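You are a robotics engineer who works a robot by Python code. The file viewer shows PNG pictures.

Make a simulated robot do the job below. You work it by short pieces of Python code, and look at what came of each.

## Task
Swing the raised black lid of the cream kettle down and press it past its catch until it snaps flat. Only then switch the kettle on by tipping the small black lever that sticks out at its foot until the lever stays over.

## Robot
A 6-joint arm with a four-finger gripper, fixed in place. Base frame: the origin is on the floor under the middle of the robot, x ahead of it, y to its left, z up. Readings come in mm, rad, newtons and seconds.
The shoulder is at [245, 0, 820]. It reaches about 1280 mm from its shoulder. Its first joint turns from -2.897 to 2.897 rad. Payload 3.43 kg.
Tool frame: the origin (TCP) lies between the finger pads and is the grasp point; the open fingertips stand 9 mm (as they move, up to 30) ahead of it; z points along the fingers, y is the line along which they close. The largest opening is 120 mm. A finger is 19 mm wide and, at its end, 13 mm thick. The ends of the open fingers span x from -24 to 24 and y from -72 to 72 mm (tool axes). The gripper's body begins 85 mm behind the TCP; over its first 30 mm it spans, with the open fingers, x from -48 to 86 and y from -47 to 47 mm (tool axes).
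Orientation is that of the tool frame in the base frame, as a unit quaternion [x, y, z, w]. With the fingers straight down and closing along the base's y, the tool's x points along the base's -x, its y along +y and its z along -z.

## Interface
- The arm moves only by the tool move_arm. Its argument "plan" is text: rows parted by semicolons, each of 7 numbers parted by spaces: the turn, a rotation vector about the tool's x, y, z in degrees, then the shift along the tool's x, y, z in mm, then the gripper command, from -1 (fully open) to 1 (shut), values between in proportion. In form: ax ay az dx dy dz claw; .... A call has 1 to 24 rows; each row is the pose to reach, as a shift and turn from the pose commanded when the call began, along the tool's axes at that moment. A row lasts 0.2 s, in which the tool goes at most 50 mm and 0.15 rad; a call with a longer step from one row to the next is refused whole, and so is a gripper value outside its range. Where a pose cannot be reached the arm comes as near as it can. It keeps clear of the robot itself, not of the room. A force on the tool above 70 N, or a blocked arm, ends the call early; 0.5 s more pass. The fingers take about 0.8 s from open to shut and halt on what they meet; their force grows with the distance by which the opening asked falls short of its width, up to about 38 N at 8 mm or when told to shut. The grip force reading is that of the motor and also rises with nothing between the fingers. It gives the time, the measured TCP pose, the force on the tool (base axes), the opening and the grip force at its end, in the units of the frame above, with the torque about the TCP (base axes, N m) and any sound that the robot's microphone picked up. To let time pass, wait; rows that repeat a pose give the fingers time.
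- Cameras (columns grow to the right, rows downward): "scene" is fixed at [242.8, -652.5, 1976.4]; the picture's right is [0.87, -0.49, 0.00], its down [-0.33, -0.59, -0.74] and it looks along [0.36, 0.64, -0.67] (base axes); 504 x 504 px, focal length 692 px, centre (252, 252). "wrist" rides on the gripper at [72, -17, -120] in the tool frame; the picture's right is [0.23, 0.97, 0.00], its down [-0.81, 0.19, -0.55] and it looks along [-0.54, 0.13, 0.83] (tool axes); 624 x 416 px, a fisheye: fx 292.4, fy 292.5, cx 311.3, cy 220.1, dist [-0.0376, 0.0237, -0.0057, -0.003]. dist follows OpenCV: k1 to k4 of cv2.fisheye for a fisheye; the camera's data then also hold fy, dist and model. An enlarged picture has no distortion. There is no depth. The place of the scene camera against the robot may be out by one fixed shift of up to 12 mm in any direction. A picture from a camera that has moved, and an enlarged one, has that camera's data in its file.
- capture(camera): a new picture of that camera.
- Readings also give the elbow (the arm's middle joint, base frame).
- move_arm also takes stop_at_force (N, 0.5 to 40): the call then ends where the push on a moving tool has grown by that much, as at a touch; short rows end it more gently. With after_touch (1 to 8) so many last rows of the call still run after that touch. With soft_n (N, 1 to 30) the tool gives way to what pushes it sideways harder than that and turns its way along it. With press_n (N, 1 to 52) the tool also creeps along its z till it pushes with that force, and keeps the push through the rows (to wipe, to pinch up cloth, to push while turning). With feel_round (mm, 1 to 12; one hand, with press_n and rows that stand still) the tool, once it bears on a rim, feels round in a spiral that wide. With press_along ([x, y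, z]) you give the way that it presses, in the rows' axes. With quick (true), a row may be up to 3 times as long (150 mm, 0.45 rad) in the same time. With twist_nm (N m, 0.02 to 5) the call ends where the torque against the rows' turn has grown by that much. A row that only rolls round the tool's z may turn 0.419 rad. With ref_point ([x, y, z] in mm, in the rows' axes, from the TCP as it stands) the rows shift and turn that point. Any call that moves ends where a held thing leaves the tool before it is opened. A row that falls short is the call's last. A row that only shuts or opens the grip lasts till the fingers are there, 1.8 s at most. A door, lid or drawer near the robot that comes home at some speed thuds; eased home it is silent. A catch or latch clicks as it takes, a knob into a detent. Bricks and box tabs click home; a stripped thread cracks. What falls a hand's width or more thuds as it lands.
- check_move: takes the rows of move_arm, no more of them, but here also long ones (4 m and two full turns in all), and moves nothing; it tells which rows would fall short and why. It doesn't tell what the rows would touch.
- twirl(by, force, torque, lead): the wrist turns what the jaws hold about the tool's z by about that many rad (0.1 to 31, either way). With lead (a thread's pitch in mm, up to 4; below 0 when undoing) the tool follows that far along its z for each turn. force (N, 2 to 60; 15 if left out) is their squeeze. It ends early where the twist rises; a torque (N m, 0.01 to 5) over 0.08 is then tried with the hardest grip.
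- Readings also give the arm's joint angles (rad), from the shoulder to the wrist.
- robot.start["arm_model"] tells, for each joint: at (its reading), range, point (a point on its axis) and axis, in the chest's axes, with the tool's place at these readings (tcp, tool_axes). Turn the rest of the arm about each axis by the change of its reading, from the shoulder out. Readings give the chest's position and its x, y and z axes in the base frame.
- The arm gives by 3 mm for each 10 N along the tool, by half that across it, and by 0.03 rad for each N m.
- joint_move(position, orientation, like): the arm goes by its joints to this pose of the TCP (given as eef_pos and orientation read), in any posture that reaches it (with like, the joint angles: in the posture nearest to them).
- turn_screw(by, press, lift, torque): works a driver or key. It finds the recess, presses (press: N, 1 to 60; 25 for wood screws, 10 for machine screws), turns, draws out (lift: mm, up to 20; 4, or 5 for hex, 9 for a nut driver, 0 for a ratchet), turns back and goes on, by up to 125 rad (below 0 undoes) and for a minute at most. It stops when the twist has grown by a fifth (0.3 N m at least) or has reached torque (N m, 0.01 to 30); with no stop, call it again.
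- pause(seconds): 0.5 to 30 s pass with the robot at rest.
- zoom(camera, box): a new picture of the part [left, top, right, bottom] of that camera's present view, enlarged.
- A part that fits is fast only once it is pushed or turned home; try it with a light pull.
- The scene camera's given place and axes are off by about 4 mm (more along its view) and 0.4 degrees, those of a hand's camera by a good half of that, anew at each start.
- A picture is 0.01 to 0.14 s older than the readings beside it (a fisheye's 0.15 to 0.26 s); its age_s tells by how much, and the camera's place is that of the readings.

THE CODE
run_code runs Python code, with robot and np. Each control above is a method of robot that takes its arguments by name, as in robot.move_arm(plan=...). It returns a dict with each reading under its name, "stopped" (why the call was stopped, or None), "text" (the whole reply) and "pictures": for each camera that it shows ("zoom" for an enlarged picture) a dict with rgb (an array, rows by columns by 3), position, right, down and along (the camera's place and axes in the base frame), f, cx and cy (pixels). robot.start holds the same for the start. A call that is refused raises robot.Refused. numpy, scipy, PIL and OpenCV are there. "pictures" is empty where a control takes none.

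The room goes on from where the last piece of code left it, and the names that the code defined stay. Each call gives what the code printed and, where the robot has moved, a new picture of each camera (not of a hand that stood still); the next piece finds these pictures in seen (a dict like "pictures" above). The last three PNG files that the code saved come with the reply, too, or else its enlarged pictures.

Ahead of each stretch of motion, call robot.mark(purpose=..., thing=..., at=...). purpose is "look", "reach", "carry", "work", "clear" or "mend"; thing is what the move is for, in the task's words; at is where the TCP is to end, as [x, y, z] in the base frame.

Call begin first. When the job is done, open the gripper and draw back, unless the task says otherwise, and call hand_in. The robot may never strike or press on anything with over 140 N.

Request:
begin()

```text
The code runs in /workdir/runs/start0.
t: 0.0
eef_pos: [419.9, -238.0, 1299.2]
orientation: [0.0, 1.0, -0.002, -0.001]
contact_force: [0.1, 0.5, -0.3]
wrist_torque: [0.01, 0.01, 0.0]
grip_width: 119.6
grip_force: 0.1
joint angles: [0.991, -0.354, 0.0, 0.941, 0.007, 1.56, -0.991]
elbow: [150.3, 146.4, 1287.1]
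chest position: [256.6, -0.2, 816.8]
chest axes: [[0.9999, -0.0002, -0.0132], [0.0002, 1.0, 0.0], [0.0132, 0.0, 0.9999]]
at 0 s; pictures: scene, wrist
```

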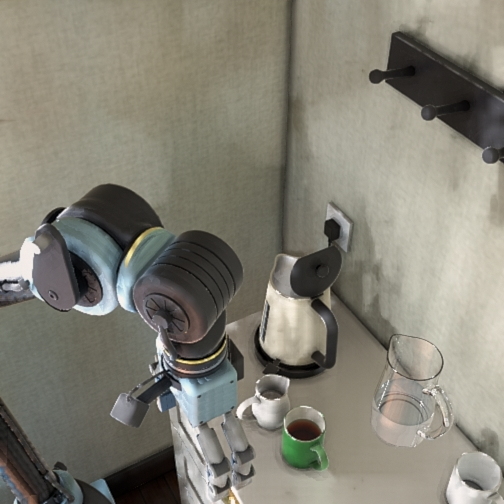

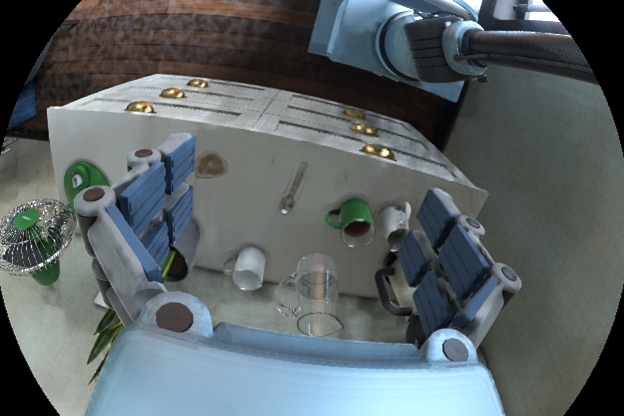

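```python
import json
for k,v in robot.start.items():
    if k!='pictures': print(k, v)
for c,p in robot.start['pictures'].items():
    print(c,{k:v for k,v in p.items() if k!='rgb'})
z1=robot.zoom(camera='scene',box=[240,230,360,390])
z2=robot.zoom(camera='wrist',box=[340,190,480,340])
print(z1['text'])
print({k:v for k,v in z1['pictures']['zoom'].items() if k!='rgb'}, z1['pictures']['zoom']['rgb'].shape)
```

```text
stopped None
text t: 0.0
eef_pos: [419.9, -238.0, 1299.2]
orientation: [0.0, 1.0, -0.002, -0.001]
contact_force: [0.1, 0.5, -0.3]
wrist_torque: [0.01, 0.01, 0.0]
grip_width: 119.6
grip_force: 0.1
joint angles: [0.991, -0.354, 0.0, 0.941, 0.007, 1.56, -0.991]
elbow: [150.3, 146.4, 1287.1]
chest position: [256.6, -0.2, 816.8]
chest axes: [[0.9999, -0.0002, -0.0132], [0.0002, 1.0, 0.0], [0.0132, 0.0, 0.9999]]
t 0.0
eef_pos [419.9, -238.0, 1299.2]
orientation [0.0, 1.0, -0.002, -0.001]
contact_force [0.1, 0.5, -0.3]
wrist_torque [0.01, 0.01, 0.0]
grip_width 119.6
grip_force 0.1
joint angles [0.991, -0.354, 0.0, 0.941, 0.007, 1.56, -0.991]
elbow [150.3, 146.4, 1287.1]
chest position [256.6, -0.2, 816.8]
chest axes [[0.9999, -0.0002, -0.0132], [0.0002, 1.0, 0.0], [0.0132, 0.0, 0.9999]]
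arm_model {'at': [0.9917, -0.35483, 0.0, 0.94126, 0.00785, 1.56102, -0.991], 'range': [[-2.86234, 2.86234], [-0.90757, 1.46608], [0.0, 0.0], [0.48869, 2.9147], [-2.86234, 2.86234], [-2.00713, 2.00713], [-3.00197, 3.00197]], 'point': [[-8.7, 0.0, -156.6], [-10.9, 0.0, 3.4], [-41.1, 43.5, 143.2], [-111.8, 144.9, 469.3], [80.2, -154.0, 732.0], [134.9, -237.7, 732.7], [136.6, -237.9, 667.7]], 'axis': [[0.0132, 0.0, -0.9999], [0.0, 0.0, 0.0], [0.0, 0.0, 0.0], [0.0, 0.0, 0.0], [0.5473, -0.8369, 0.0072], [0.8367, 0.5473, 0.0189], [0.0251, -0.0039, -0.9997]], 'slides': [False, False, False, False, False, False, False], 'tcp': [141.1, -238.6, 489.8], 'tool_axes': [[-0.9997, 0.0007, -0.0252], [0.0007, 1.0, -0.0039], [0.0251, -0.0039, -0.9997]]}
scene {'position': array([ 242.8, -652.5, 1976.4]), 'right': array([ 0.873 , -0.4876,  0.    ]), 'down': array([-0.329 , -0.589 , -0.7382]), 'along': array([ 0.3599,  0.6444, -0.6746]), 'f': 692.4, 'cx': 252.0, 'cy': 252.0, 'age_s': 0.079}
wrist {'position': array([ 349.6, -256.2, 1418.7]), 'right': array([-0.2281,  0.9736, -0.0057]), 'down': array([0.811 , 0.1932, 0.5522]), 'along': array([ 0.5388,  0.1213, -0.8337]), 'f': 292.4, 'cx': 311.3, 'cy': 220.1, 'fy': 292.5, 'dist': array([-0.0376,  0.0237, -0.0057, -0.003 ]), 'model': 'fisheye', 'age_s': 0.252}
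3.15 times; it has an f, cx and cy of its own
{'position': array([ 242.8, -652.5, 1976.4]), 'right': array([ 0.873 , -0.4876,  0.    ]), 'down': array([-0.329 , -0.589 , -0.7382]), 'along': array([ 0.3599,  0.6444, -0.6746]), 'f': 2180.9, 'cx': 100.8, 'cy': 69.3, 'age_s': 0.079} (504, 504, 3)
at 0 s; pictures: 002_zoom.png, 003_zoom.png
```

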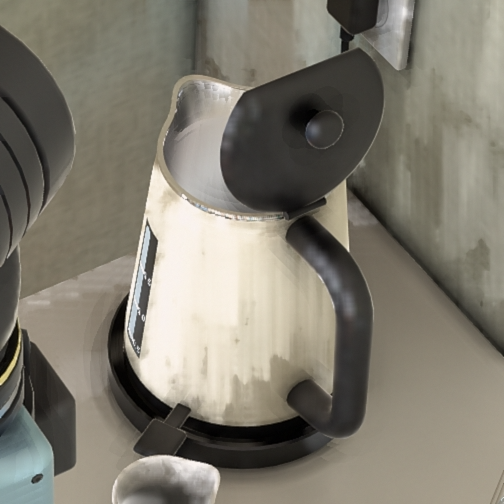

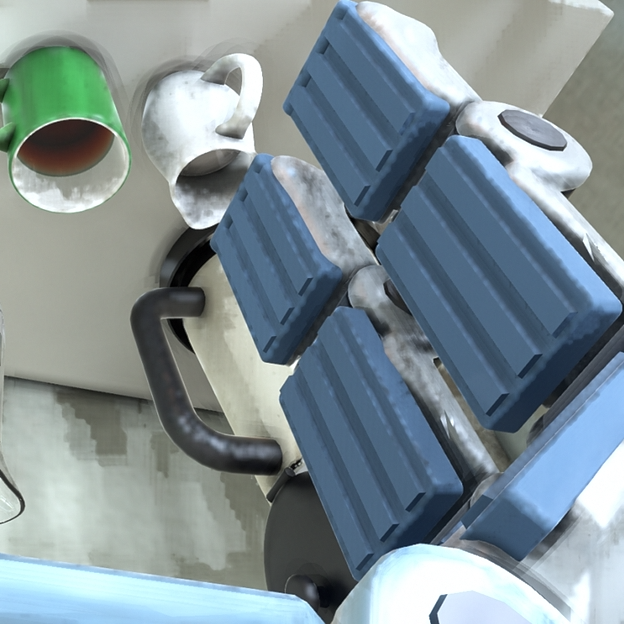

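```python
import cv2
from PIL import Image, ImageDraw
from scipy.spatial.transform import Rotation as Rot
np.set_printoptions(precision=3,suppress=True)
def ray(p,u,v):
    if p.get('model')=='fisheye':
        K=np.array([[p['f'],0,p['cx']],[0,p['fy'],p['cy']],[0,0,1]])
        xy=cv2.fisheye.undistortPoints(np.array([[[u,v]]],float),K,np.array(p['dist']))[0,0]
    else:
        xy=[(u-p['cx'])/p['f'],(v-p['cy'])/p['f']]
    d=xy[0]*np.array(p['right'])+xy[1]*np.array(p['down'])+np.array(p['along'])
    return np.array(p['position'],float),d/np.linalg.norm(d)
def proj(p,X):
    X=np.atleast_2d(np.array(X,float))-p['position']
    c=np.stack([X@p['right'],X@p['down'],X@p['along']],1)
    if p.get('model')=='fisheye':
        r=np.hypot(c[:,0],c[:,1]);th=np.arctan2(r,c[:,2]);k=p['dist']
        td=th*(1+k[0]*th**2+k[1]*th**4+k[2]*th**6+k[3]*th**8)
        return np.stack([p['cx']+p['f']*td*c[:,0]/r,p['cy']+p['fy']*td*c[:,1]/r],1)
    return np.stack([p['cx']+p['f']*c[:,0]/c[:,2],p['cy']+p['f']*c[:,1]/c[:,2]],1)
def tri(*rs):
    A=np.zeros((3,3));b=np.zeros(3)
    for o,d in rs:
        M=np.eye(3)-np.outer(d,d);A+=M;b+=M@o
    X=np.linalg.solve(A,b)
    return X,[float(np.linalg.norm(np.cross(X-o,d))) for o,d in rs]
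def atz(r,z):
    o,d=r;return o+d*(z-o[2])/d[2]
Z1=z1['pictures']['zoom'];Z2=z2['pictures']['zoom']
S0=robot.start['pictures']['scene'];W0=robot.start['pictures']['wrist']
print('knob',tri(ray(Z1,324,129),ray(Z2,303,592)))
print('handle top root',tri(ray(Z1,300,232),ray(Z2,278,456)))
print('handle bottom root',tri(ray(Z1,300,393),ray(Z2,200,301)))
print('table corner',tri(ray(S0,173,347),ray(W0,488,191)))
z3=robot.zoom(camera='scene',box=[230,330,340,480]);Z3=z3['pictures']['zoom']
z4=robot.zoom(camera='scene',box=[265,235,350,320]);Z4=z4['pictures']['zoom']
z5=robot.zoom(camera='scene',box=[245,320,330,405]);Z5=z5['pictures']['zoom']
```

```text
knob (array([ 786.183,   59.454, 1118.429]), [1.7711283206229345, 1.771128320623054])
handle top root (array([ 777.658,   64.991, 1036.608]), [1.1894085647536459, 1.1894085647537427])
handle bottom root (array([771.98 ,  43.108, 916.769]), [2.663940240656143, 2.6639402406558617])
table corner (array([621.663, 466.377, 581.267]), [9.54863546095727, 9.548635460957335])
at 0 s; pictures: 004_zoom.png, 005_zoom.png, 006_zoom.png
```

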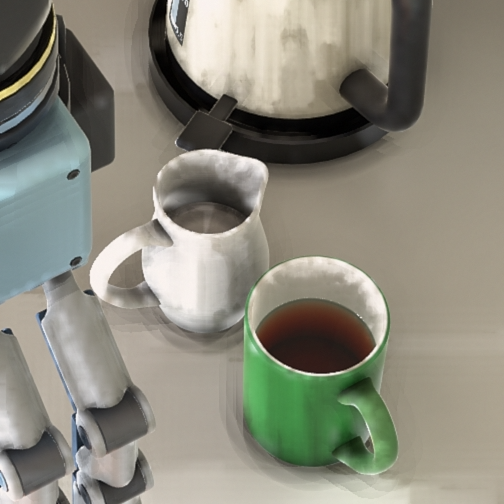

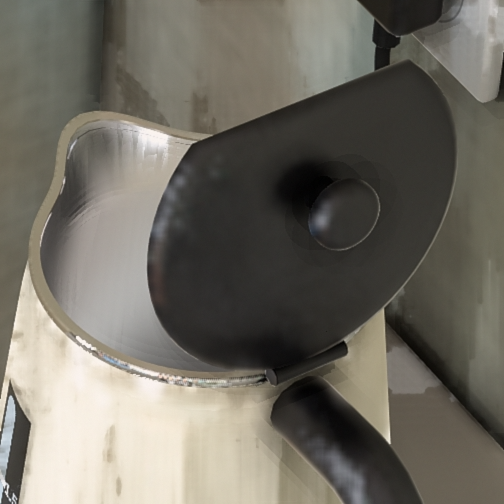

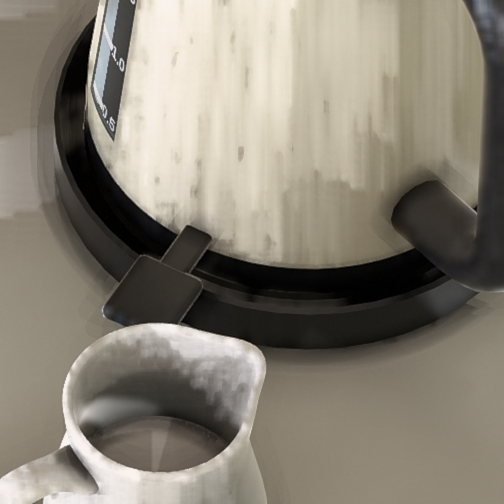

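```python
z6=robot.zoom(camera='wrist',box=[320,180,420,280]);Z6=z6['pictures']['zoom']
z7=robot.zoom(camera='wrist',box=[365,270,455,360]);Z7=z7['pictures']['zoom']
z8=robot.zoom(camera='scene',box=[160,180,504,504]);Z8=z8['pictures']['zoom']
```

```text
at 0 s; pictures: 007_zoom.png, 008_zoom.png, 009_zoom.png
```

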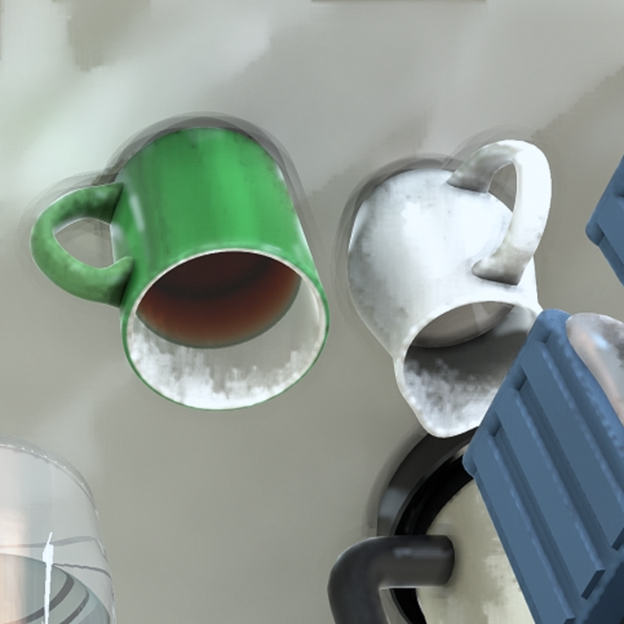

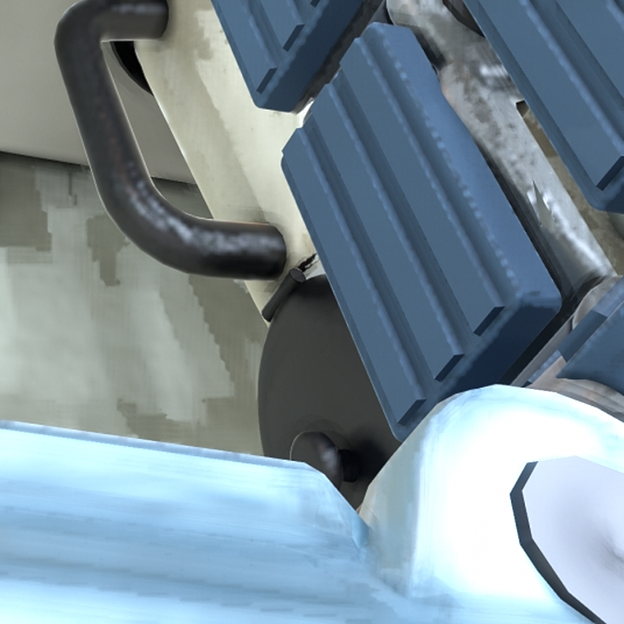

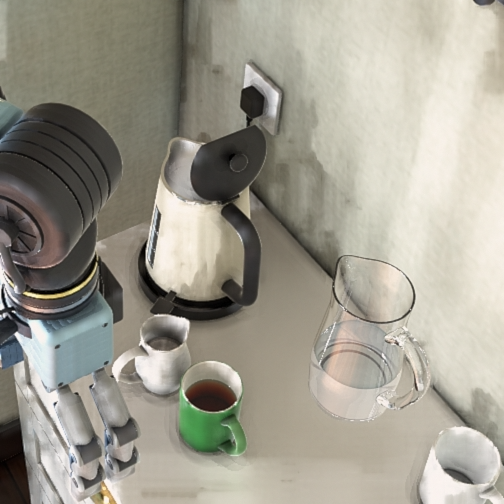

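```python
print('hinge near end',tri(ray(Z4,271,377),ray(Z7,297,274)))
print('hinge far end',tri(ray(Z4,345,348),ray(Z7,267,317)))
print('knob top',tri(ray(Z4,345,214),ray(Z7,313,459)))
print('mug rim centre',tri(ray(Z3,318,315),ray(Z6,225,329)))
print('creamer spout',tri(ray(Z3,265,166),ray(Z6,441,436)))
print('creamer handle top root',tri(ray(Z3,158,235),ray(Z6,492,270)))
print('creamer handle low root',tri(ray(Z3,153,296),ray(Z6,463,181)))
print('mug handle low root',tri(ray(Z3,345,452),ray(Z6,117,200)))
def fit_circle3(rays,z):
    P=np.array([atz(r,z)[:2] for r in rays])
    A=np.c_[2*P,np.ones(len(P))];s=np.linalg.lstsq(A,(P**2).sum(1),rcond=None)[0]
    r=np.sqrt(s[2]+s[0]**2+s[1]**2)
    return s[:2],r,np.hypot(*(P-s[:2]).T)-r
for z in [840,850,860,870]:
    print(z,'mug base',fit_circle3([ray(Z3,*q) for q in [(246,415),(262,449),(300,465),(330,464)]],z)[:2],fit_circle3([ray(Z6,*q) for q in [(117,175),(150,140),(200,127),(250,139),(282,175)]],z)[:2])
for z in [850,860,870]:
    print(z,'kettle base',fit_circle3([ray(Z1,*q) for q in [(109,370),(118,405),(140,432),(200,461),(250,468),(300,459),(330,442)]],z))
for z in [1040,1050,1060]:
    print(z,'rim',fit_circle3([ray(Z4,*q) for q in [(33,240),(38,275),(60,315),(100,350),(150,372),(200,380),(250,379),(210,137)]],z), atz(ray(Z4,85,115),z))
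for z in [870,880,890,900]:
    print(z,'lever',[atz(ray(Z5,*q),z) for q in [(102,312),(143,254),(205,281),(168,338),(200,229)]])
```

```text
hinge near end (array([ 764.474,   60.625, 1058.667]), [0.6443139462593306, 0.6443139462593033])
hinge far end (array([ 792.191,   61.414, 1057.282]), [0.2912209101924295, 0.2912209101924244])
knob top (array([ 785.824,   57.633, 1119.403]), [2.108313515050413, 2.108313515050411])
mug rim centre (array([661.661, -91.654, 943.963]), [5.77796792344473, 5.7779679234446455])
creamer spout (array([676.227, -11.395, 965.063]), [4.029667600672556, 4.029667600672603])
creamer handle top root (array([601.485, -27.407, 974.417]), [4.6326959858584615, 4.632695985858517])
creamer handle low root (array([603.848, -19.79 , 910.616]), [6.1091361960255925, 6.1091361960254025])
mug handle low root (array([ 666.455, -122.621,  857.539]), [8.876371965159844, 8.876371965159736])
840 mug base (array([660.31 , -90.794]), np.float64(33.240531360012994)) (array([679.031, -80.288]), np.float64(35.50694056820795))
850 mug base (array([656.636, -95.737]), np.float64(32.94802404428648)) (array([673.338, -83.327]), np.float64(34.893376708386384))
860 mug base (array([ 652.962, -100.68 ]), np.float64(32.65551672854493)) (array([667.646, -86.367]), np.float64(34.279812848557086))
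870 mug base (array([ 649.288, -105.622]), np.float64(32.36300941280869)) (array([661.953, -89.407]), np.float64(33.66624898872401))
850 kettle base (array([781.702, 125.278]), np.float64(86.7378941953208), array([-0.737,  0.757,  0.797, -1.172, -0.185,  0.519,  0.001]))
860 kettle base (array([776.917, 118.373]), np.float64(85.96784896986254), array([-0.73 ,  0.75 ,  0.79 , -1.161, -0.183,  0.515,  0.001]))
870 kettle base (array([772.133, 111.468]), np.float64(85.19780374441068), array([-0.724,  0.743,  0.783, -1.151, -0.182,  0.51 ,  0.001]))
1040 rim (array([787.061, 132.089]), np.float64(56.439225829126606), array([ 0.686, -0.252, -0.509, -0.087,  0.211, -0.084,  0.177, -0.15 ])) [ 786.581  209.166 1040.   ]
1050 rim (array([781.248, 123.71 ]), np.float64(55.83650022223707), array([ 0.678, -0.25 , -0.503, -0.086,  0.208, -0.083,  0.175, -0.148])) [ 780.774  199.964 1050.   ]
1060 rim (array([775.436, 115.332]), np.float64(55.233774615351926), array([ 0.671, -0.247, -0.498, -0.085,  0.206, -0.082,  0.173, -0.147])) [ 774.967  190.762 1060.   ]
870 lever [array([677.325,  83.905, 870.   ]), array([701.697,  98.41 , 870.   ]), array([714.19 ,  78.251, 870.   ]), array([691.178,  63.799, 870.   ]), array([724.139,  98.224, 870.   ])]
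880 lever [array([673.398,  77.249, 880.   ]), array([697.549,  91.623, 880.   ]), array([709.93 ,  71.647, 880.   ]), array([687.126,  57.325, 880.   ]), array([719.788,  91.439, 880.   ])]
890 lever [array([669.471,  70.593, 890.   ]), array([693.401,  84.836, 890.   ]), array([705.669,  65.042, 890.   ]), array([683.073,  50.851, 890.   ]), array([715.438,  84.654, 890.   ])]
900 lever [array([665.543,  63.937, 900.   ]), array([689.254,  78.049, 900.   ]), array([701.409,  58.437, 900.   ]), array([679.021,  44.377, 900.   ]), array([711.087,  77.869, 900.   ])]
at 0 s; pictures: none, as the robot has not moved
```

```python
def atx(r,x):
    o,d=r;return o+d*(x-o[0])/d[0]
def aty(r,y):
    o,d=r;return o+d*(y-o[1])/d[1]
for q in [(262,203),(335,280),(440,392),(470,425)]:
    print('back edge',atz(ray(Z8,*q),858))
for q in [(100,247),(145,222),(22,380),(70,440)]:
    print('edge',atz(ray(Z8,*q),858))
for q in [(49,108),(140,113),(300,135),(488,191),(200,270),(290,290),(370,298)]:
    print('W edge',atz(ray(W0,*q),858))
for xw in [890,910,930]:
    print(xw,'rack',[atx(ray(S0,*q),xw) for q in [(398,32),(388,82),(504,72),(410,71),(462,106)]],'socket',atx(ray(S0,340,228),xw),'corner',atx(ray(S0,288,150),xw))
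    print('   peg ends',[aty(ray(S0,*q),atx(ray(S0,*r),xw-15)[1]) for q,r in [((376,77),(410,71)),((429,113),(462,106))]])
# lid corners: same y,z, symmetrical about x=778
from scipy.optimize import least_squares
def f(v):
    w,y,z=v
    return np.r_[proj(Z4,[778+w,y,z])[0]-[408,60],proj(Z4,[778-w,y,z])[0]-[195,142]]
s=least_squares(f,[40,80,1130]);print(s.x,s.fun)
print(proj(Z4,[[778,61,1058],[764.5,60.6,1058.7],[792,61.4,1057.3]]))
print(atx(ray(Z4,345,214),778),atx(ray(Z4,318,200),778),atx(ray(Z4,308,362),778),atx(ray(Z4,305,100),778))
z9=robot.zoom(camera='scene',box=[340,10,504,190])
```

```text
back edge [933.47  187.049 858.   ]
back edge [938.124  12.377 858.   ]
back edge [ 942.493 -200.405  858.   ]
back edge [ 942.608 -255.062  858.   ]
edge [676.94 228.88 858.  ]
edge [758.613 239.825 858.   ]
edge [483.118  76.785 858.   ]
edge [498.668 -30.955 858.   ]
W edge [ 528.15  -924.324  858.   ]
W edge [ 526.475 -600.508  858.   ]
W edge [ 520.226 -242.535  858.   ]
W edge [526.427 231.303 858.   ]
W edge [ 947.898 -440.22   858.   ]
W edge [ 955.309 -179.136  858.   ]
W edge [938.999  55.532 858.   ]
890 rack [array([ 890.   ,   74.751, 1537.246]), array([ 890.   ,   80.432, 1454.797]), array([ 890.   , -126.658, 1567.049]), array([ 890.   ,   36.824, 1493.216]), array([ 890.   ,  -73.686, 1492.486])] socket [ 890.     156.532 1105.41 ] corner [ 890.     354.217 1169.314]
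   peg ends [array([ 814.52 ,   20.848, 1510.909]), array([ 818.052,  -87.101, 1509.894])]
910 rack [array([ 910.   ,   97.225, 1523.675]), array([ 910.   ,  103.082, 1438.678]), array([ 910.   , -110.408, 1554.399]), array([ 910.   ,   58.126, 1478.285]), array([ 910.   ,  -55.8  , 1477.532])] socket [ 910.     181.533 1078.495] corner [ 910.     385.327 1144.373]
   peg ends [array([ 832.607,   42.15 , 1496.183]), array([ 836.25 ,  -69.215, 1495.136])]
930 rack [array([ 930.   ,  119.699, 1510.104]), array([ 930.   ,  125.731, 1422.559]), array([ 930.   ,  -94.158, 1541.75 ]), array([ 930.   ,   79.428, 1463.353]), array([ 930.   ,  -37.913, 1462.578])] socket [ 930.     206.534 1051.579] corner [ 930.     416.437 1119.433]
   peg ends [array([ 850.694,   63.452, 1481.457]), array([ 854.449,  -51.328, 1480.377])]
[  37.422   75.352 1157.237] [-0.249 -0.635  0.243  0.621]
[[308.035 364.268]
 [272.161 378.918]
 [344.939 349.183]]
[ 778.      49.649 1132.211] [ 778.      63.492 1126.356] [ 778.      61.15  1058.794] [ 778.      74.249 1158.282]
at 0 s; pictures: 010_zoom.png
```

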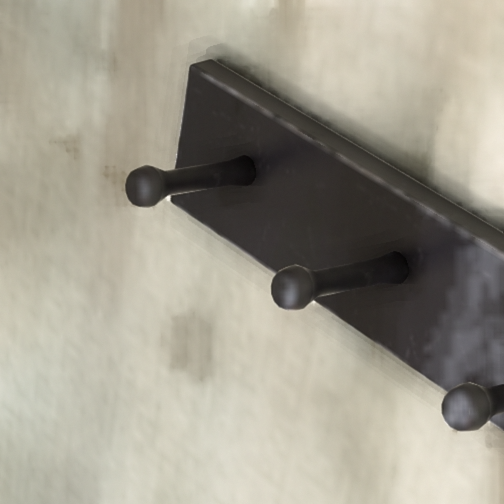

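```python
from scipy.spatial.transform import Slerp
R0=Rot.from_matrix(np.diag([-1.,1,-1]))
def ori(a,b,yaw=0):  # a: fingers point to +x ; b: fingers point to +y
    return Rot.from_euler('z',yaw,degrees=True)*Rot.from_euler('x',b,degrees=True)*Rot.from_euler('y',-a,degrees=True)*R0
cmd=[np.array(robot.start['eef_pos'],float),Rot.from_quat(robot.start['orientation'])]
def rows(poses,grips):
    p0,r0=cmd;out=[]
    if np.isscalar(grips): grips=[grips]*len(poses)
    for (p,r),g in zip(poses,grips):
        rv=(r0.inv()*r).as_rotvec(degrees=True);d=r0.inv().apply(np.array(p,float)-p0)
        out.append(' '.join('%.2f'%x for x in [*rv,*d,g]))
    return '; '.join(out)
def line(p1,r1,n,ease=True,frm=None):
    p0,r0=frm or cmd;sl=Slerp([0,1],Rot.concatenate([r0,r1]));out=[]
    for i in range(1,n+1):
        t=i/n;s=(0.5*t+0.5*(3*t*t-2*t**3)) if ease else t
        out.append((p0+(np.array(p1,float)-p0)*s,sl(min(s,1))))
    return out
def go(poses,grips,**kw):
    r=robot.move_arm(plan=rows(poses,grips),**kw)
    if r['stopped']: cmd[:]=[np.array(r['eef_pos'],float),Rot.from_quat(r['orientation'])]
    else: cmd[:]=[np.array(poses[-1][0],float),poses[-1][1]]
    print(r['text']);return r
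P=line([735,-20,1210],ori(10,15),11)
print(robot.check_move(plan=rows(P,1))['text'])
robot.mark(purpose='reach',thing='raised black lid of the cream kettle',at=[735,-20,1210])
r1=go(P,[min(1,-1+0.25*(i+1)) for i in range(11)])
```

```text
every row is in reach
t: 3.5
eef_pos: [733.7, -19.6, 1211.1]
orientation: [0.011, 0.988, 0.128, 0.086]
contact_force: [-0.1, -0.9, -0.6]
wrist_torque: [0.0, 0.0, 0.0]
grip_width: 0.0
grip_force: 28.3
joint angles: [0.187, -0.169, 0.0, 1.248, 0.288, 1.436, -0.187]
elbow: [162.4, 14.7, 1314.0]
joints allow a turn about the tool's z of: [3.142, -2.793]
chest position: [256.3, -0.2, 816.7]
chest axes: [[0.9999, -0.0002, -0.0133], [0.0002, 1.0, 0.0], [0.0133, 0.0, 0.9999]]
at 3 s; pictures: scene, wrist
```

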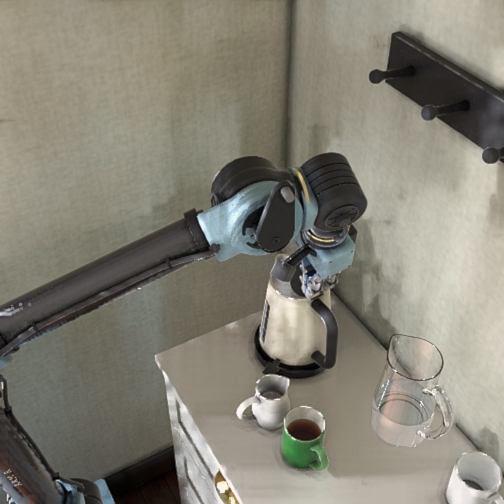

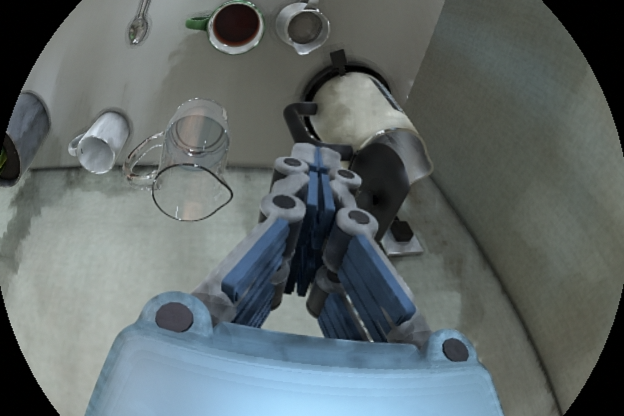

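```python
W1=seen['wrist'];S1=seen['scene']
A1=robot.zoom(camera='wrist',box=[320,110,450,250])['pictures']['zoom']
A2=robot.zoom(camera='wrist',box=[270,0,390,120])['pictures']['zoom']
A3=robot.zoom(camera='scene',box=[255,215,365,325])['pictures']['zoom']
print({k:v for k,v in W1.items() if k!='rgb'})
```

```text
{'position': array([ 641.6,  -63.4, 1307.7]), 'right': array([-0.227,  0.951,  0.21 ]), 'down': array([0.704, 0.011, 0.71 ]), 'along': array([ 0.673,  0.309, -0.672]), 'f': 292.4, 'cx': 311.3, 'cy': 220.1, 'fy': 292.5, 'dist': array([-0.038,  0.024, -0.006, -0.003]), 'model': 'fisheye', 'age_s': 0.234}
at 3 s; pictures: 014_zoom.png, 015_zoom.png, 016_zoom.png
```

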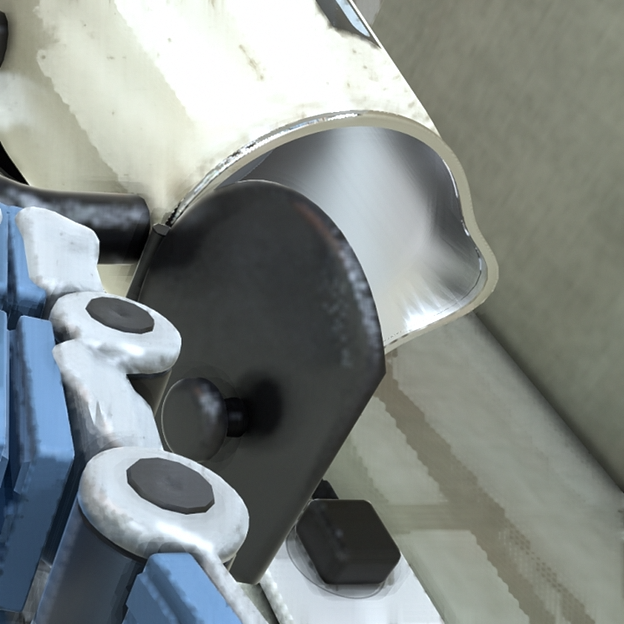

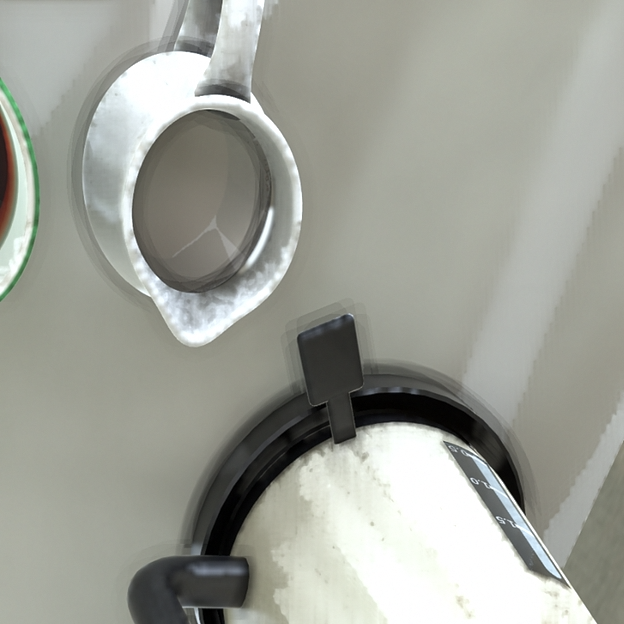

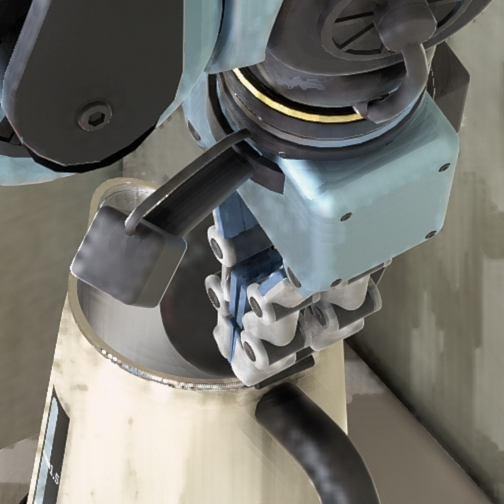

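```python
obs={
'hinge_near':[(Z4,271,377),(Z7,297,274),(A1,160,229)],
'knob_top':[(Z4,345,214),(Z7,313,459),(A1,188,419)],
'lid_near':[(Z4,195,142),(A1,384,371)],
'lid_far':[(Z4,408,60),(A1,256,583)],
'spout':[(Z4,88,113),(A1,497,277)],
'cr_spout':[(Z3,265,166),(Z6,441,436),(A2,194,346)],
'cr_handle':[(Z3,158,235),(Z6,492,270),(A2,224,92)],
'hb_root':[(Z1,300,393),(Z2,200,301),(A2,245,582)],
'lev_a':[(Z5,102,312),(A2,353,314)],
'lev_b':[(Z5,143,254),(A2,364,388)],
'lev_c':[(Z5,205,281),(A2,309,405)],
'lev_root':[(Z5,200,229),(A2,345,441)],
}
def isS(p): return np.linalg.norm(np.array(p['position'])-S0['position'])<1
def solve(obs):
    names=list(obs)
    X0=[tri(*[ray(*o) for o in obs[n]])[0] for n in names]
    def res(v):
        sh=v[:3];rv=Rot.from_rotvec(v[3:6]/1000);out=list(sh/8)+list(v[3:6]/6)
        for i,n in enumerate(names):
            X=v[6+3*i:9+3*i]
            for p,u,w in obs[n]:
                o,d=ray(p,u,w)
                if isS(p): o=o+sh;d=rv.apply(d)
                out+=list(np.cross(X-o,d)/1.5)
        return np.array(out)
    s=least_squares(res,np.r_[np.zeros(6),np.ravel(X0)])
    print('shift',s.x[:6],'cost',s.cost)
    return {n:s.x[6+3*i:9+3*i] for i,n in enumerate(names)},X0
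E,X0=solve(obs)
for (n,X),x0 in zip(E.items(),X0):
    w=[ray(*o) for o in obs[n] if not isS(o[0])]
    print(n,X,x0,tri(*w) if len(w)>1 else '')
# finger tip in the tool frame
Rm=Rot.from_quat(r1['orientation']);pm=np.array(r1['eef_pos'])
for zt in [15,20,25,30]:
    print(zt,proj(W1,[pm+Rm.apply([24,y,zt]) for y in (-13,0,13)]))
A4=robot.zoom(camera='wrist',box=[270,125,370,225])['pictures']['zoom']
for zt in [15,20,25,30]:
    print(zt,proj(A4,[pm+Rm.apply([24,y,zt]) for y in (-13,0,13)]))
```

```text
shift [13.567  0.313 -0.191  2.064 -6.102 -0.248] cost 24.11799396911163
hinge_near [ 810.868   98.222 1018.098] [ 789.252   83.018 1036.543] (array([ 813.702,   99.923, 1015.233]), [1.947676074180952, 1.9476760741809847])
knob_top [ 826.221   87.404 1091.61 ] [ 795.038   64.84  1116.025] (array([ 831.257,   90.261, 1087.039]), [1.8140876742109084, 1.8140876742111052])
lid_near [ 786.046  116.614 1118.359] [ 678.699  -16.048 1259.144] 
lid_far [ 863.62   114.411 1120.412] [ 811.111   71.138 1163.946] 
spout [ 817.453  230.968 1023.543] [ 784.064  191.189 1060.584] 
cr_spout [725.575  31.751 898.147] [719.003  31.475 895.834] (array([725.437,  31.666, 899.181]), [2.6418362557886024, 2.641836255788581])
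cr_handle [655.641  29.951 881.068] [650.569  32.016 873.403] (array([656.318,  29.683, 881.753]), [3.6238538470572745, 3.6238538470572625])
hb_root [827.598  88.51  851.107] [814.984  82.733 859.267] (array([828.825,  89.042, 849.902]), [2.8510350511415496, 2.8510350511414173])
lev_a [714.257 115.828 831.173] [717.048 140.075 779.328] 
lev_b [740.334 131.072 830.459] [746.185 158.338 775.049] 
lev_c [749.575 104.373 839.038] [753.662 125.549 792.148] 
lev_root [761.82  127.579 835.145] [768.592 153.254 782.546] 
15 [[297.487 150.711]
 [323.537 156.383]
 [348.935 162.303]]
20 [[297.912 147.349]
 [323.153 152.862]
 [347.795 158.629]]
25 [[298.312 144.199]
 [322.79  149.559]
 [346.717 155.178]]
30 [[298.689 141.24 ]
 [322.447 146.455]
 [345.698 151.931]]
15 [[172.744 174.898]
 [330.064 210.556]
 [483.709 245.381]]
20 [[175.144 153.657]
 [327.889 188.528]
 [477.167 222.608]]
25 [[177.408 133.622]
 [325.836 167.738]
 [470.989 201.1  ]]
30 [[179.546 114.695]
 [323.895 148.084]
 [465.145 180.755]]
at 3 s; pictures: 017_zoom.png
```

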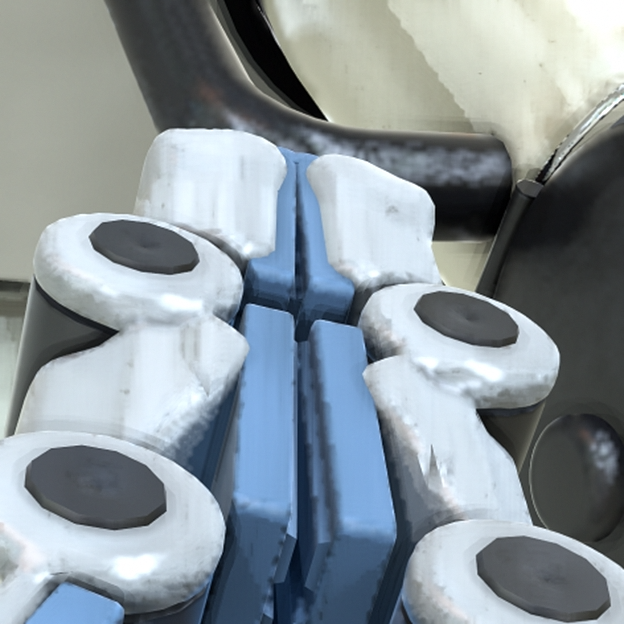

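```python
def undist(p,u,v,fov_f=900,size=700,name=None):
    o,d=ray(p,u,v)
    r=np.array(p['right'])-d*(d@p['right']);r/=np.linalg.norm(r);dn=np.cross(d,r)
    q={'position':o,'right':r,'down':dn,'along':d,'f':fov_f,'cx':size/2,'cy':size/2}
    uu,vv=np.meshgrid(np.arange(size),np.arange(size))
    D=((uu-size/2)/fov_f)[...,None]*r+((vv-size/2)/fov_f)[...,None]*dn+d
    m=proj(p,o+100*D.reshape(-1,3)).reshape(size,size,2).astype(np.float32)
    q['rgb']=cv2.remap(np.ascontiguousarray(p['rgb']),m[...,0],m[...,1],cv2.INTER_CUBIC)
    if name: Image.fromarray(q['rgb']).save(name)
    return q
B0=undist(W0,300,240,1200,900,'b0.png')
B1=undist(W1,190,90,900,900,'b1.png')
im=Image.fromarray(A3['rgb']).resize((1008,1008),Image.LANCZOS);dr=ImageDraw.Draw(im)
for X in [[x,y,25] for x in(-24,24) for y in (-13,13)]+[[72,-17,-120]]+[[x,y,-85] for x in(-48,48) for y in (-47,47)]:
    u,v=proj(A3,pm+Rm.apply(X))[0]*2;dr.ellipse([u-4,v-4,u+4,v+4],outline='red');dr.text((u+5,v),str(X),fill='yellow')
im.save('a3.png')
```

```text
at 3 s; pictures: b0.png, b1.png, a3.png
```

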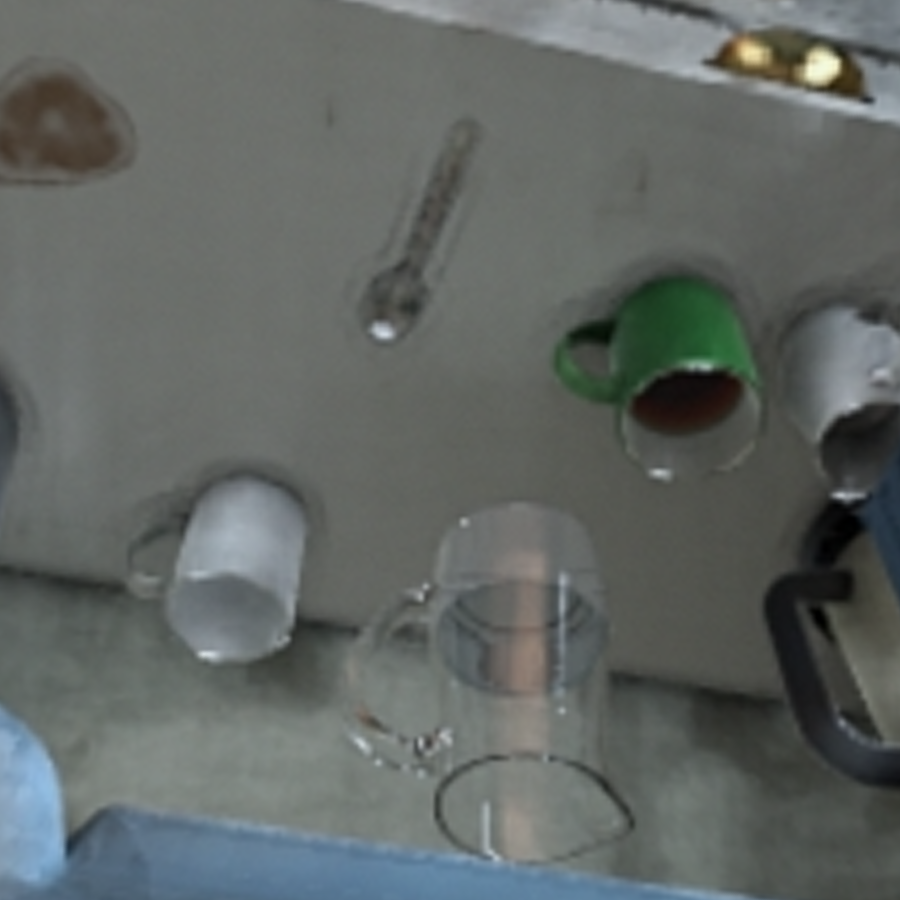

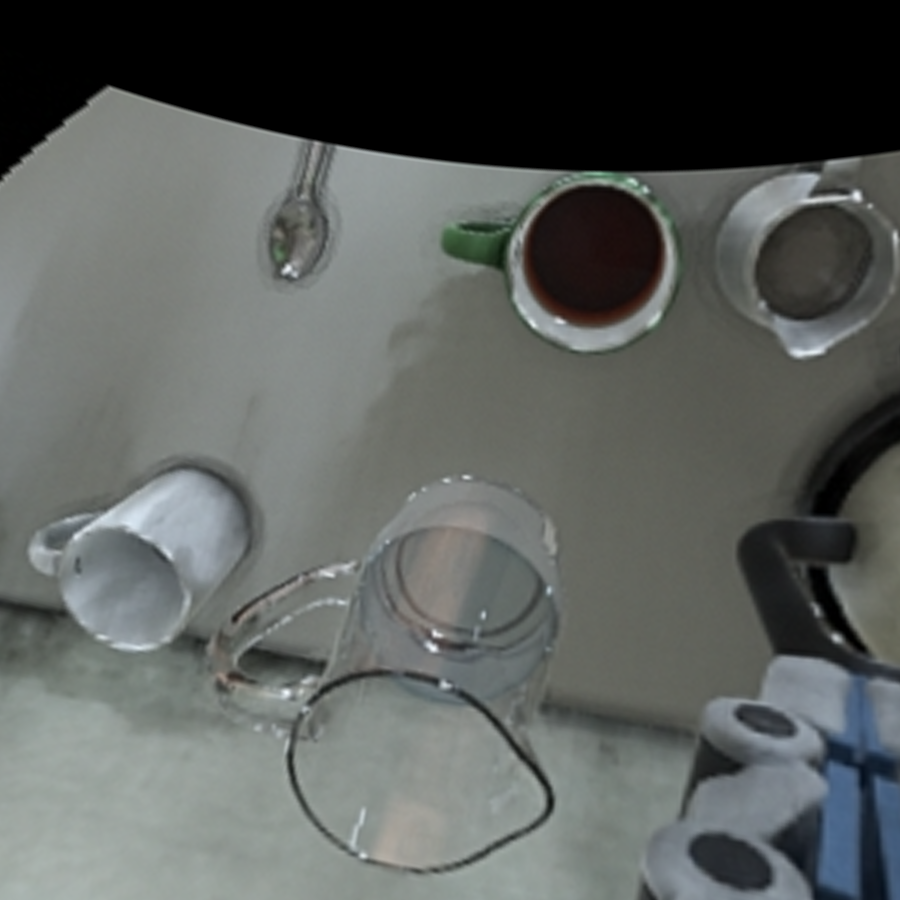

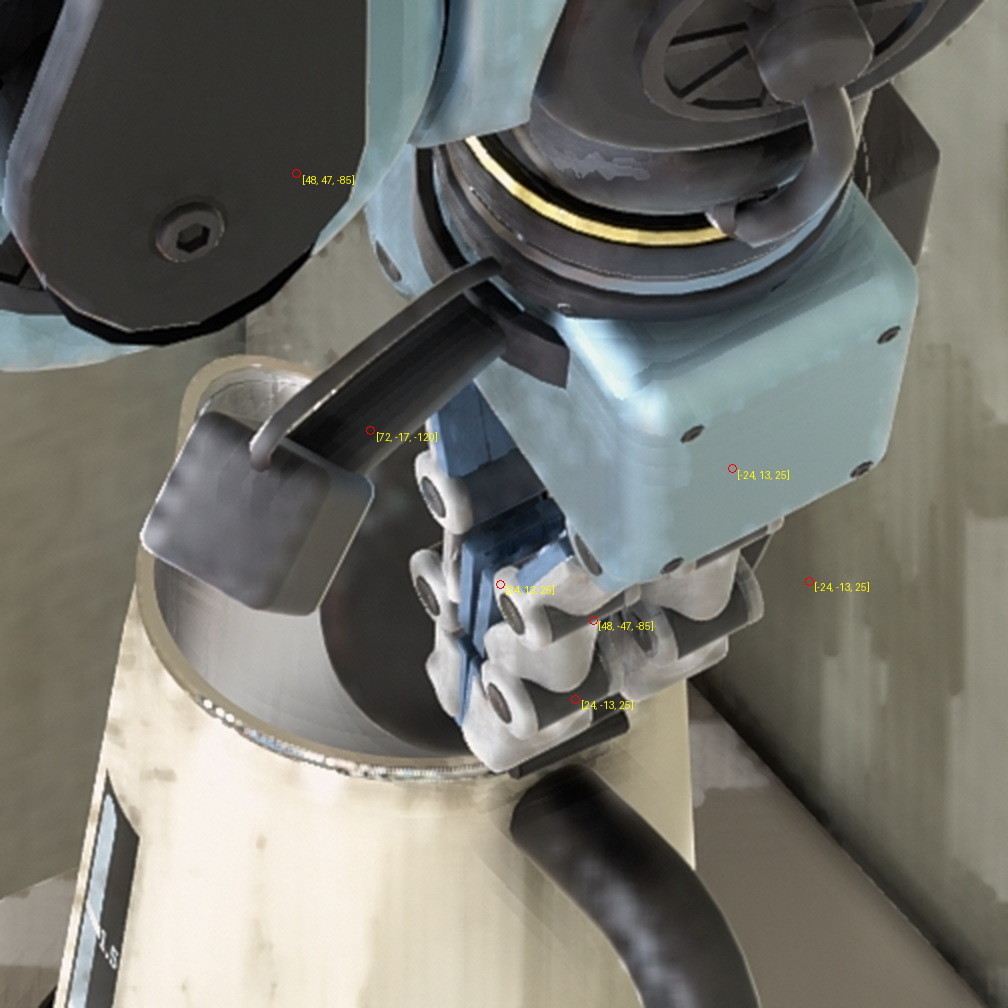

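```python
obs.update({
'spoon':[(B0,383,337),(B1,287,279)],
'mug_c':[(Z3,318,315),(Z6,225,329),(B1,594,262)],
'wm_c':[(B0,229,616),(B1,126,587)],
'jug_spout':[(Z8,341,256),(B0,632,824),(B1,552,805)],
})
known=[(A3,250,385,pm+Rm.apply([24,-13,25])),(A3,230,362,pm+Rm.apply([24,0,25]))]
Rs=Rot.from_quat(robot.start['orientation'])
views={}
def toolR(p):
    # tool rotation from the picture's camera position
    for pos,R in hand: 
        if np.linalg.norm(pos-p['position'])<1: return R
hand=[(W0['position'],Rs),(W1['position'],Rm)]
def cray(p,u,w,v):
    o,d=ray(p,u,w)
    if isS(p): return o+v[:3],Rot.from_rotvec(v[3:6]/1000).apply(d)
    R=toolR(p)
    return o+R.apply(v[6:9]),Rot.from_rotvec(R.apply(v[9:12])/1000).apply(d)
def solve2(obs,known):
    names=list(obs)
    X0=[tri(*[ray(*o) for o in obs[n]])[0] for n in names]
    def res(v):
        out=list(v[:3]/8)+list(v[3:6]/5)+list(v[6:9]/2)+list(v[9:12]/3.5)
        for i,n in enumerate(names):
            X=v[12+3*i:15+3*i]
            for p,u,w in obs[n]:
                o,d=cray(p,u,w,v);out+=list(np.cross(X-o,d)/1.2)
        for p,u,w,X in known:
            o,d=cray(p,u,w,v);out+=list(np.cross(X-o,d)/2)
        return np.array(out)
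    s=least_squares(res,np.r_[np.zeros(12),np.ravel(X0)],loss='soft_l1')
    C=np.linalg.inv(s.jac.T@s.jac);sd=np.sqrt(np.diag(C))
    print('cal',s.x[:12],'cost',s.cost)
    for i,n in enumerate(names): print(n,s.x[12+3*i:15+3*i].round(1),sd[12+3*i:15+3*i].round(1))
    return {n:s.x[12+3*i:15+3*i] for i,n in enumerate(names)},s.x[:12]
known.append((A4,298,154,pm+Rm.apply([24,0,25])))
E,cal=solve2(obs,known)
def cr(p,u,w): return cray(p,u,w,cal)
for z in [780,790,800,810,820]:
    print(z,'base S',fit_circle3([cr(Z1,*q) for q in [(109,370),(118,405),(140,432),(200,461),(250,468),(300,459),(330,442)]],z)[:2],
     'W',fit_circle3([cr(A2,*q) for q in [(195,540),(210,475),(250,422),(295,392),(390,374),(450,388),(500,430),(522,480)]],z)[:2])
for z in [1000,1010,1020,1030]:
    print(z,'rim S',fit_circle3([cr(Z4,*q) for q in [(33,240),(38,275),(60,315),(100,350),(150,372),(200,380),(250,379),(210,137)]],z)[:2],
      'W',fit_circle3([cr(A1,*q) for q in [(172,218),(205,180),(260,144),(320,122),(380,118),(430,140),(460,185),(400,342)]],z)[:2])
```

```text
cal [ 14.004   3.042   1.381   2.712  -4.859  -1.065   0.057   0.771  -0.996
  -1.487  -1.355 -10.201] cost 16.14352030621142
hinge_near [ 812.   104.3 1016.6] [3.4 3.6 5. ]
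knob_top [ 828.   94. 1090.] [3.9 3.8 4.8]
lid_near [ 790.3  125.5 1112.8] [11.8 15.9 17.1]
lid_far [ 864.6  118.6 1120.4] [5.7 5.6 6.1]
spout [ 818.8  237.4 1021.1] [16.4 26.5 26.8]
cr_spout [725.1  35.2 899.2] [2.3 2.5 4.5]
cr_handle [655.   32.9 882.4] [2.1 2.6 4.5]
hb_root [828.   93.8 850.3] [3.1 3.1 5.5]
lev_a [713.1 116.1 836.1] [2.5 3.8 6.9]
lev_b [738.9 131.3 835.6] [2.8 4.2 7.5]
lev_c [748.3 105.  843.7] [2.8 3.8 7.1]
lev_root [760.4 128.  840. ] [3.1 4.4 7.9]
spoon [ 738.9 -233.7  810.6] [2.6 2.3 5.1]
mug_c [697.2 -63.8 897.5] [2.6 2.3 4.5]
wm_c [ 909.5 -292.4  893.4] [3.1 2.2 4.5]
jug_spout [ 896.1  -44.2 1010.5] [3.5 2.1 4.5]
780 base S (array([838.583, 183.366]), np.float64(92.41363290294015)) W (array([837.193, 180.472]), np.float64(98.86973427952191))
790 base S (array([833.726, 176.413]), np.float64(91.64209278918489)) W (array([833.49, 175.87]), np.float64(97.00016135713116))
800 base S (array([828.869, 169.46 ]), np.float64(90.87055267543374)) W (array([829.788, 171.268]), np.float64(95.13058843473777))
810 base S (array([824.012, 162.507]), np.float64(90.09901256167846)) W (array([826.085, 166.666]), np.float64(93.26101551234358))
820 base S (array([819.155, 155.554]), np.float64(89.32747244793515)) W (array([822.382, 162.064]), np.float64(91.39144258995822))
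1000 rim S (array([833.842, 175.943]), np.float64(59.51616763280363)) W (array([837.028, 175.378]), np.float64(62.74935938901618))
1010 rim S (array([827.94 , 167.501]), np.float64(58.90748175432269)) W (array([830.693, 167.663]), np.float64(60.71755698330174))
1020 rim S (array([822.039, 159.06 ]), np.float64(58.29879587582501)) W (array([824.358, 159.947]), np.float64(58.6857545775912))
1030 rim S (array([816.137, 150.618]), np.float64(57.69010999734895)) W (array([818.022, 152.232]), np.float64(56.65395217187318))
at 3 s; pictures: none, as the robot has not moved
```

```python
TIP=28.
def tcp_for(T,R): return np.array(T,float)-R.apply([0,0,TIP])
Rp=ori(10,45)
pp=tcp_for([827,69,1094],Rp)
P=line(pp,Rp,7)
print(robot.check_move(plan=rows(P,1))['text'])
robot.mark(purpose='reach',thing='raised black lid of the cream kettle',at=pp.tolist())
r2=go(P,1)
```

```text
every row is in reach
t: 5.2
eef_pos: [820.6, 48.7, 1113.3]
orientation: [0.033, 0.921, 0.38, 0.08]
contact_force: [0.5, 0.1, -0.1]
wrist_torque: [-0.02, -0.01, -0.01]
grip_width: 0.0
grip_force: 28.5
joint angles: [0.229, -0.021, 0.0, 1.625, 0.801, 1.552, -0.171]
elbow: [236.0, 2.5, 1318.7]
joints allow a turn about the tool's z of: [3.142, -2.793]
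chest position: [256.2, -0.1, 816.8]
chest axes: [[0.9999, -0.0002, -0.0133], [0.0002, 1.0, 0.0], [0.0133, 0.0, 0.9999]]
at 5 s; pictures: scene, wrist
```

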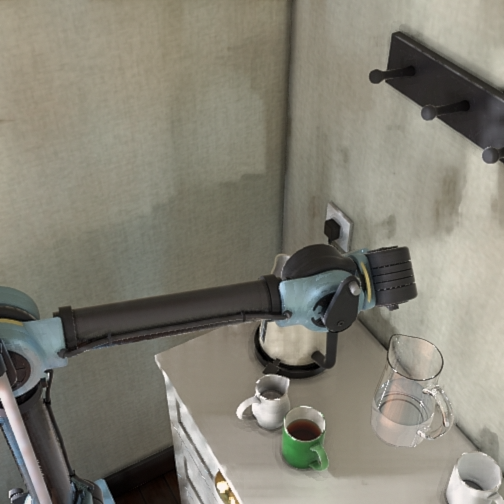

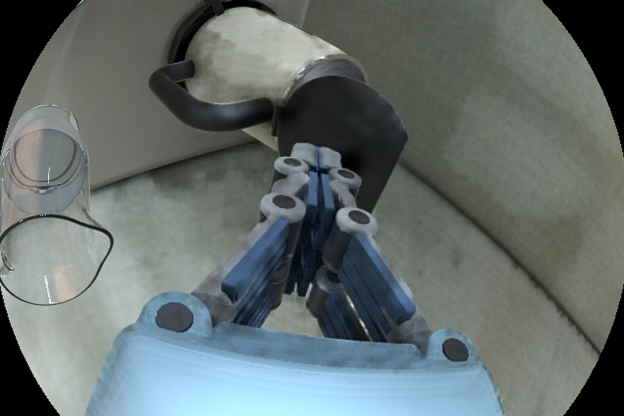

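```python
W2=seen['wrist'];hand.append((W2['position'],Rot.from_quat(r2['orientation'])))
C1=robot.zoom(camera='wrist',box=[250,45,420,215])['pictures']['zoom']
C2=robot.zoom(camera='wrist',box=[140,0,290,150])['pictures']['zoom']
def cproj(p,X,v=None):
    v=cal if v is None else v
    q=dict(p)
    if isS(p): q['position']=p['position']+v[:3];Q=Rot.from_rotvec(v[3:6]/1000)
    else:
        R=toolR(p);q['position']=p['position']+R.apply(v[6:9]);Q=Rot.from_rotvec(R.apply(v[9:12])/1000)
    for k in('right','down','along'): q[k]=Q.apply(np.array(p[k]))
    return proj(q,X)
for n in ['hinge_near','knob_top','lid_near','lid_far','spout','hb_root','lev_root','lev_b','lev_c']:
    print(n,cproj(C1,E[n]),cproj(C2,E[n]))
```

```text
hinge_near [[127.729 265.222]] [[572.361 497.519]]
knob_top [[289.503 498.314]] [[699.165 680.225]]
lid_near [[536.155 366.543]] [[892.5   576.938]]
lid_far [[399.94  665.771]] [[785.73  811.484]]
spout [[439.351 260.142]] [[816.622 493.538]]
hb_root [[-215.745   91.059]] [[303.133 361.004]]
lev_root [[-138.163 -166.52 ]] [[363.945 159.104]]
lev_b [[-137.731 -264.919]] [[364.283  81.975]]
lev_c [[-213.951 -239.514]] [[304.54  101.888]]
at 5 s; pictures: 021_zoom.png, 022_zoom.png
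```

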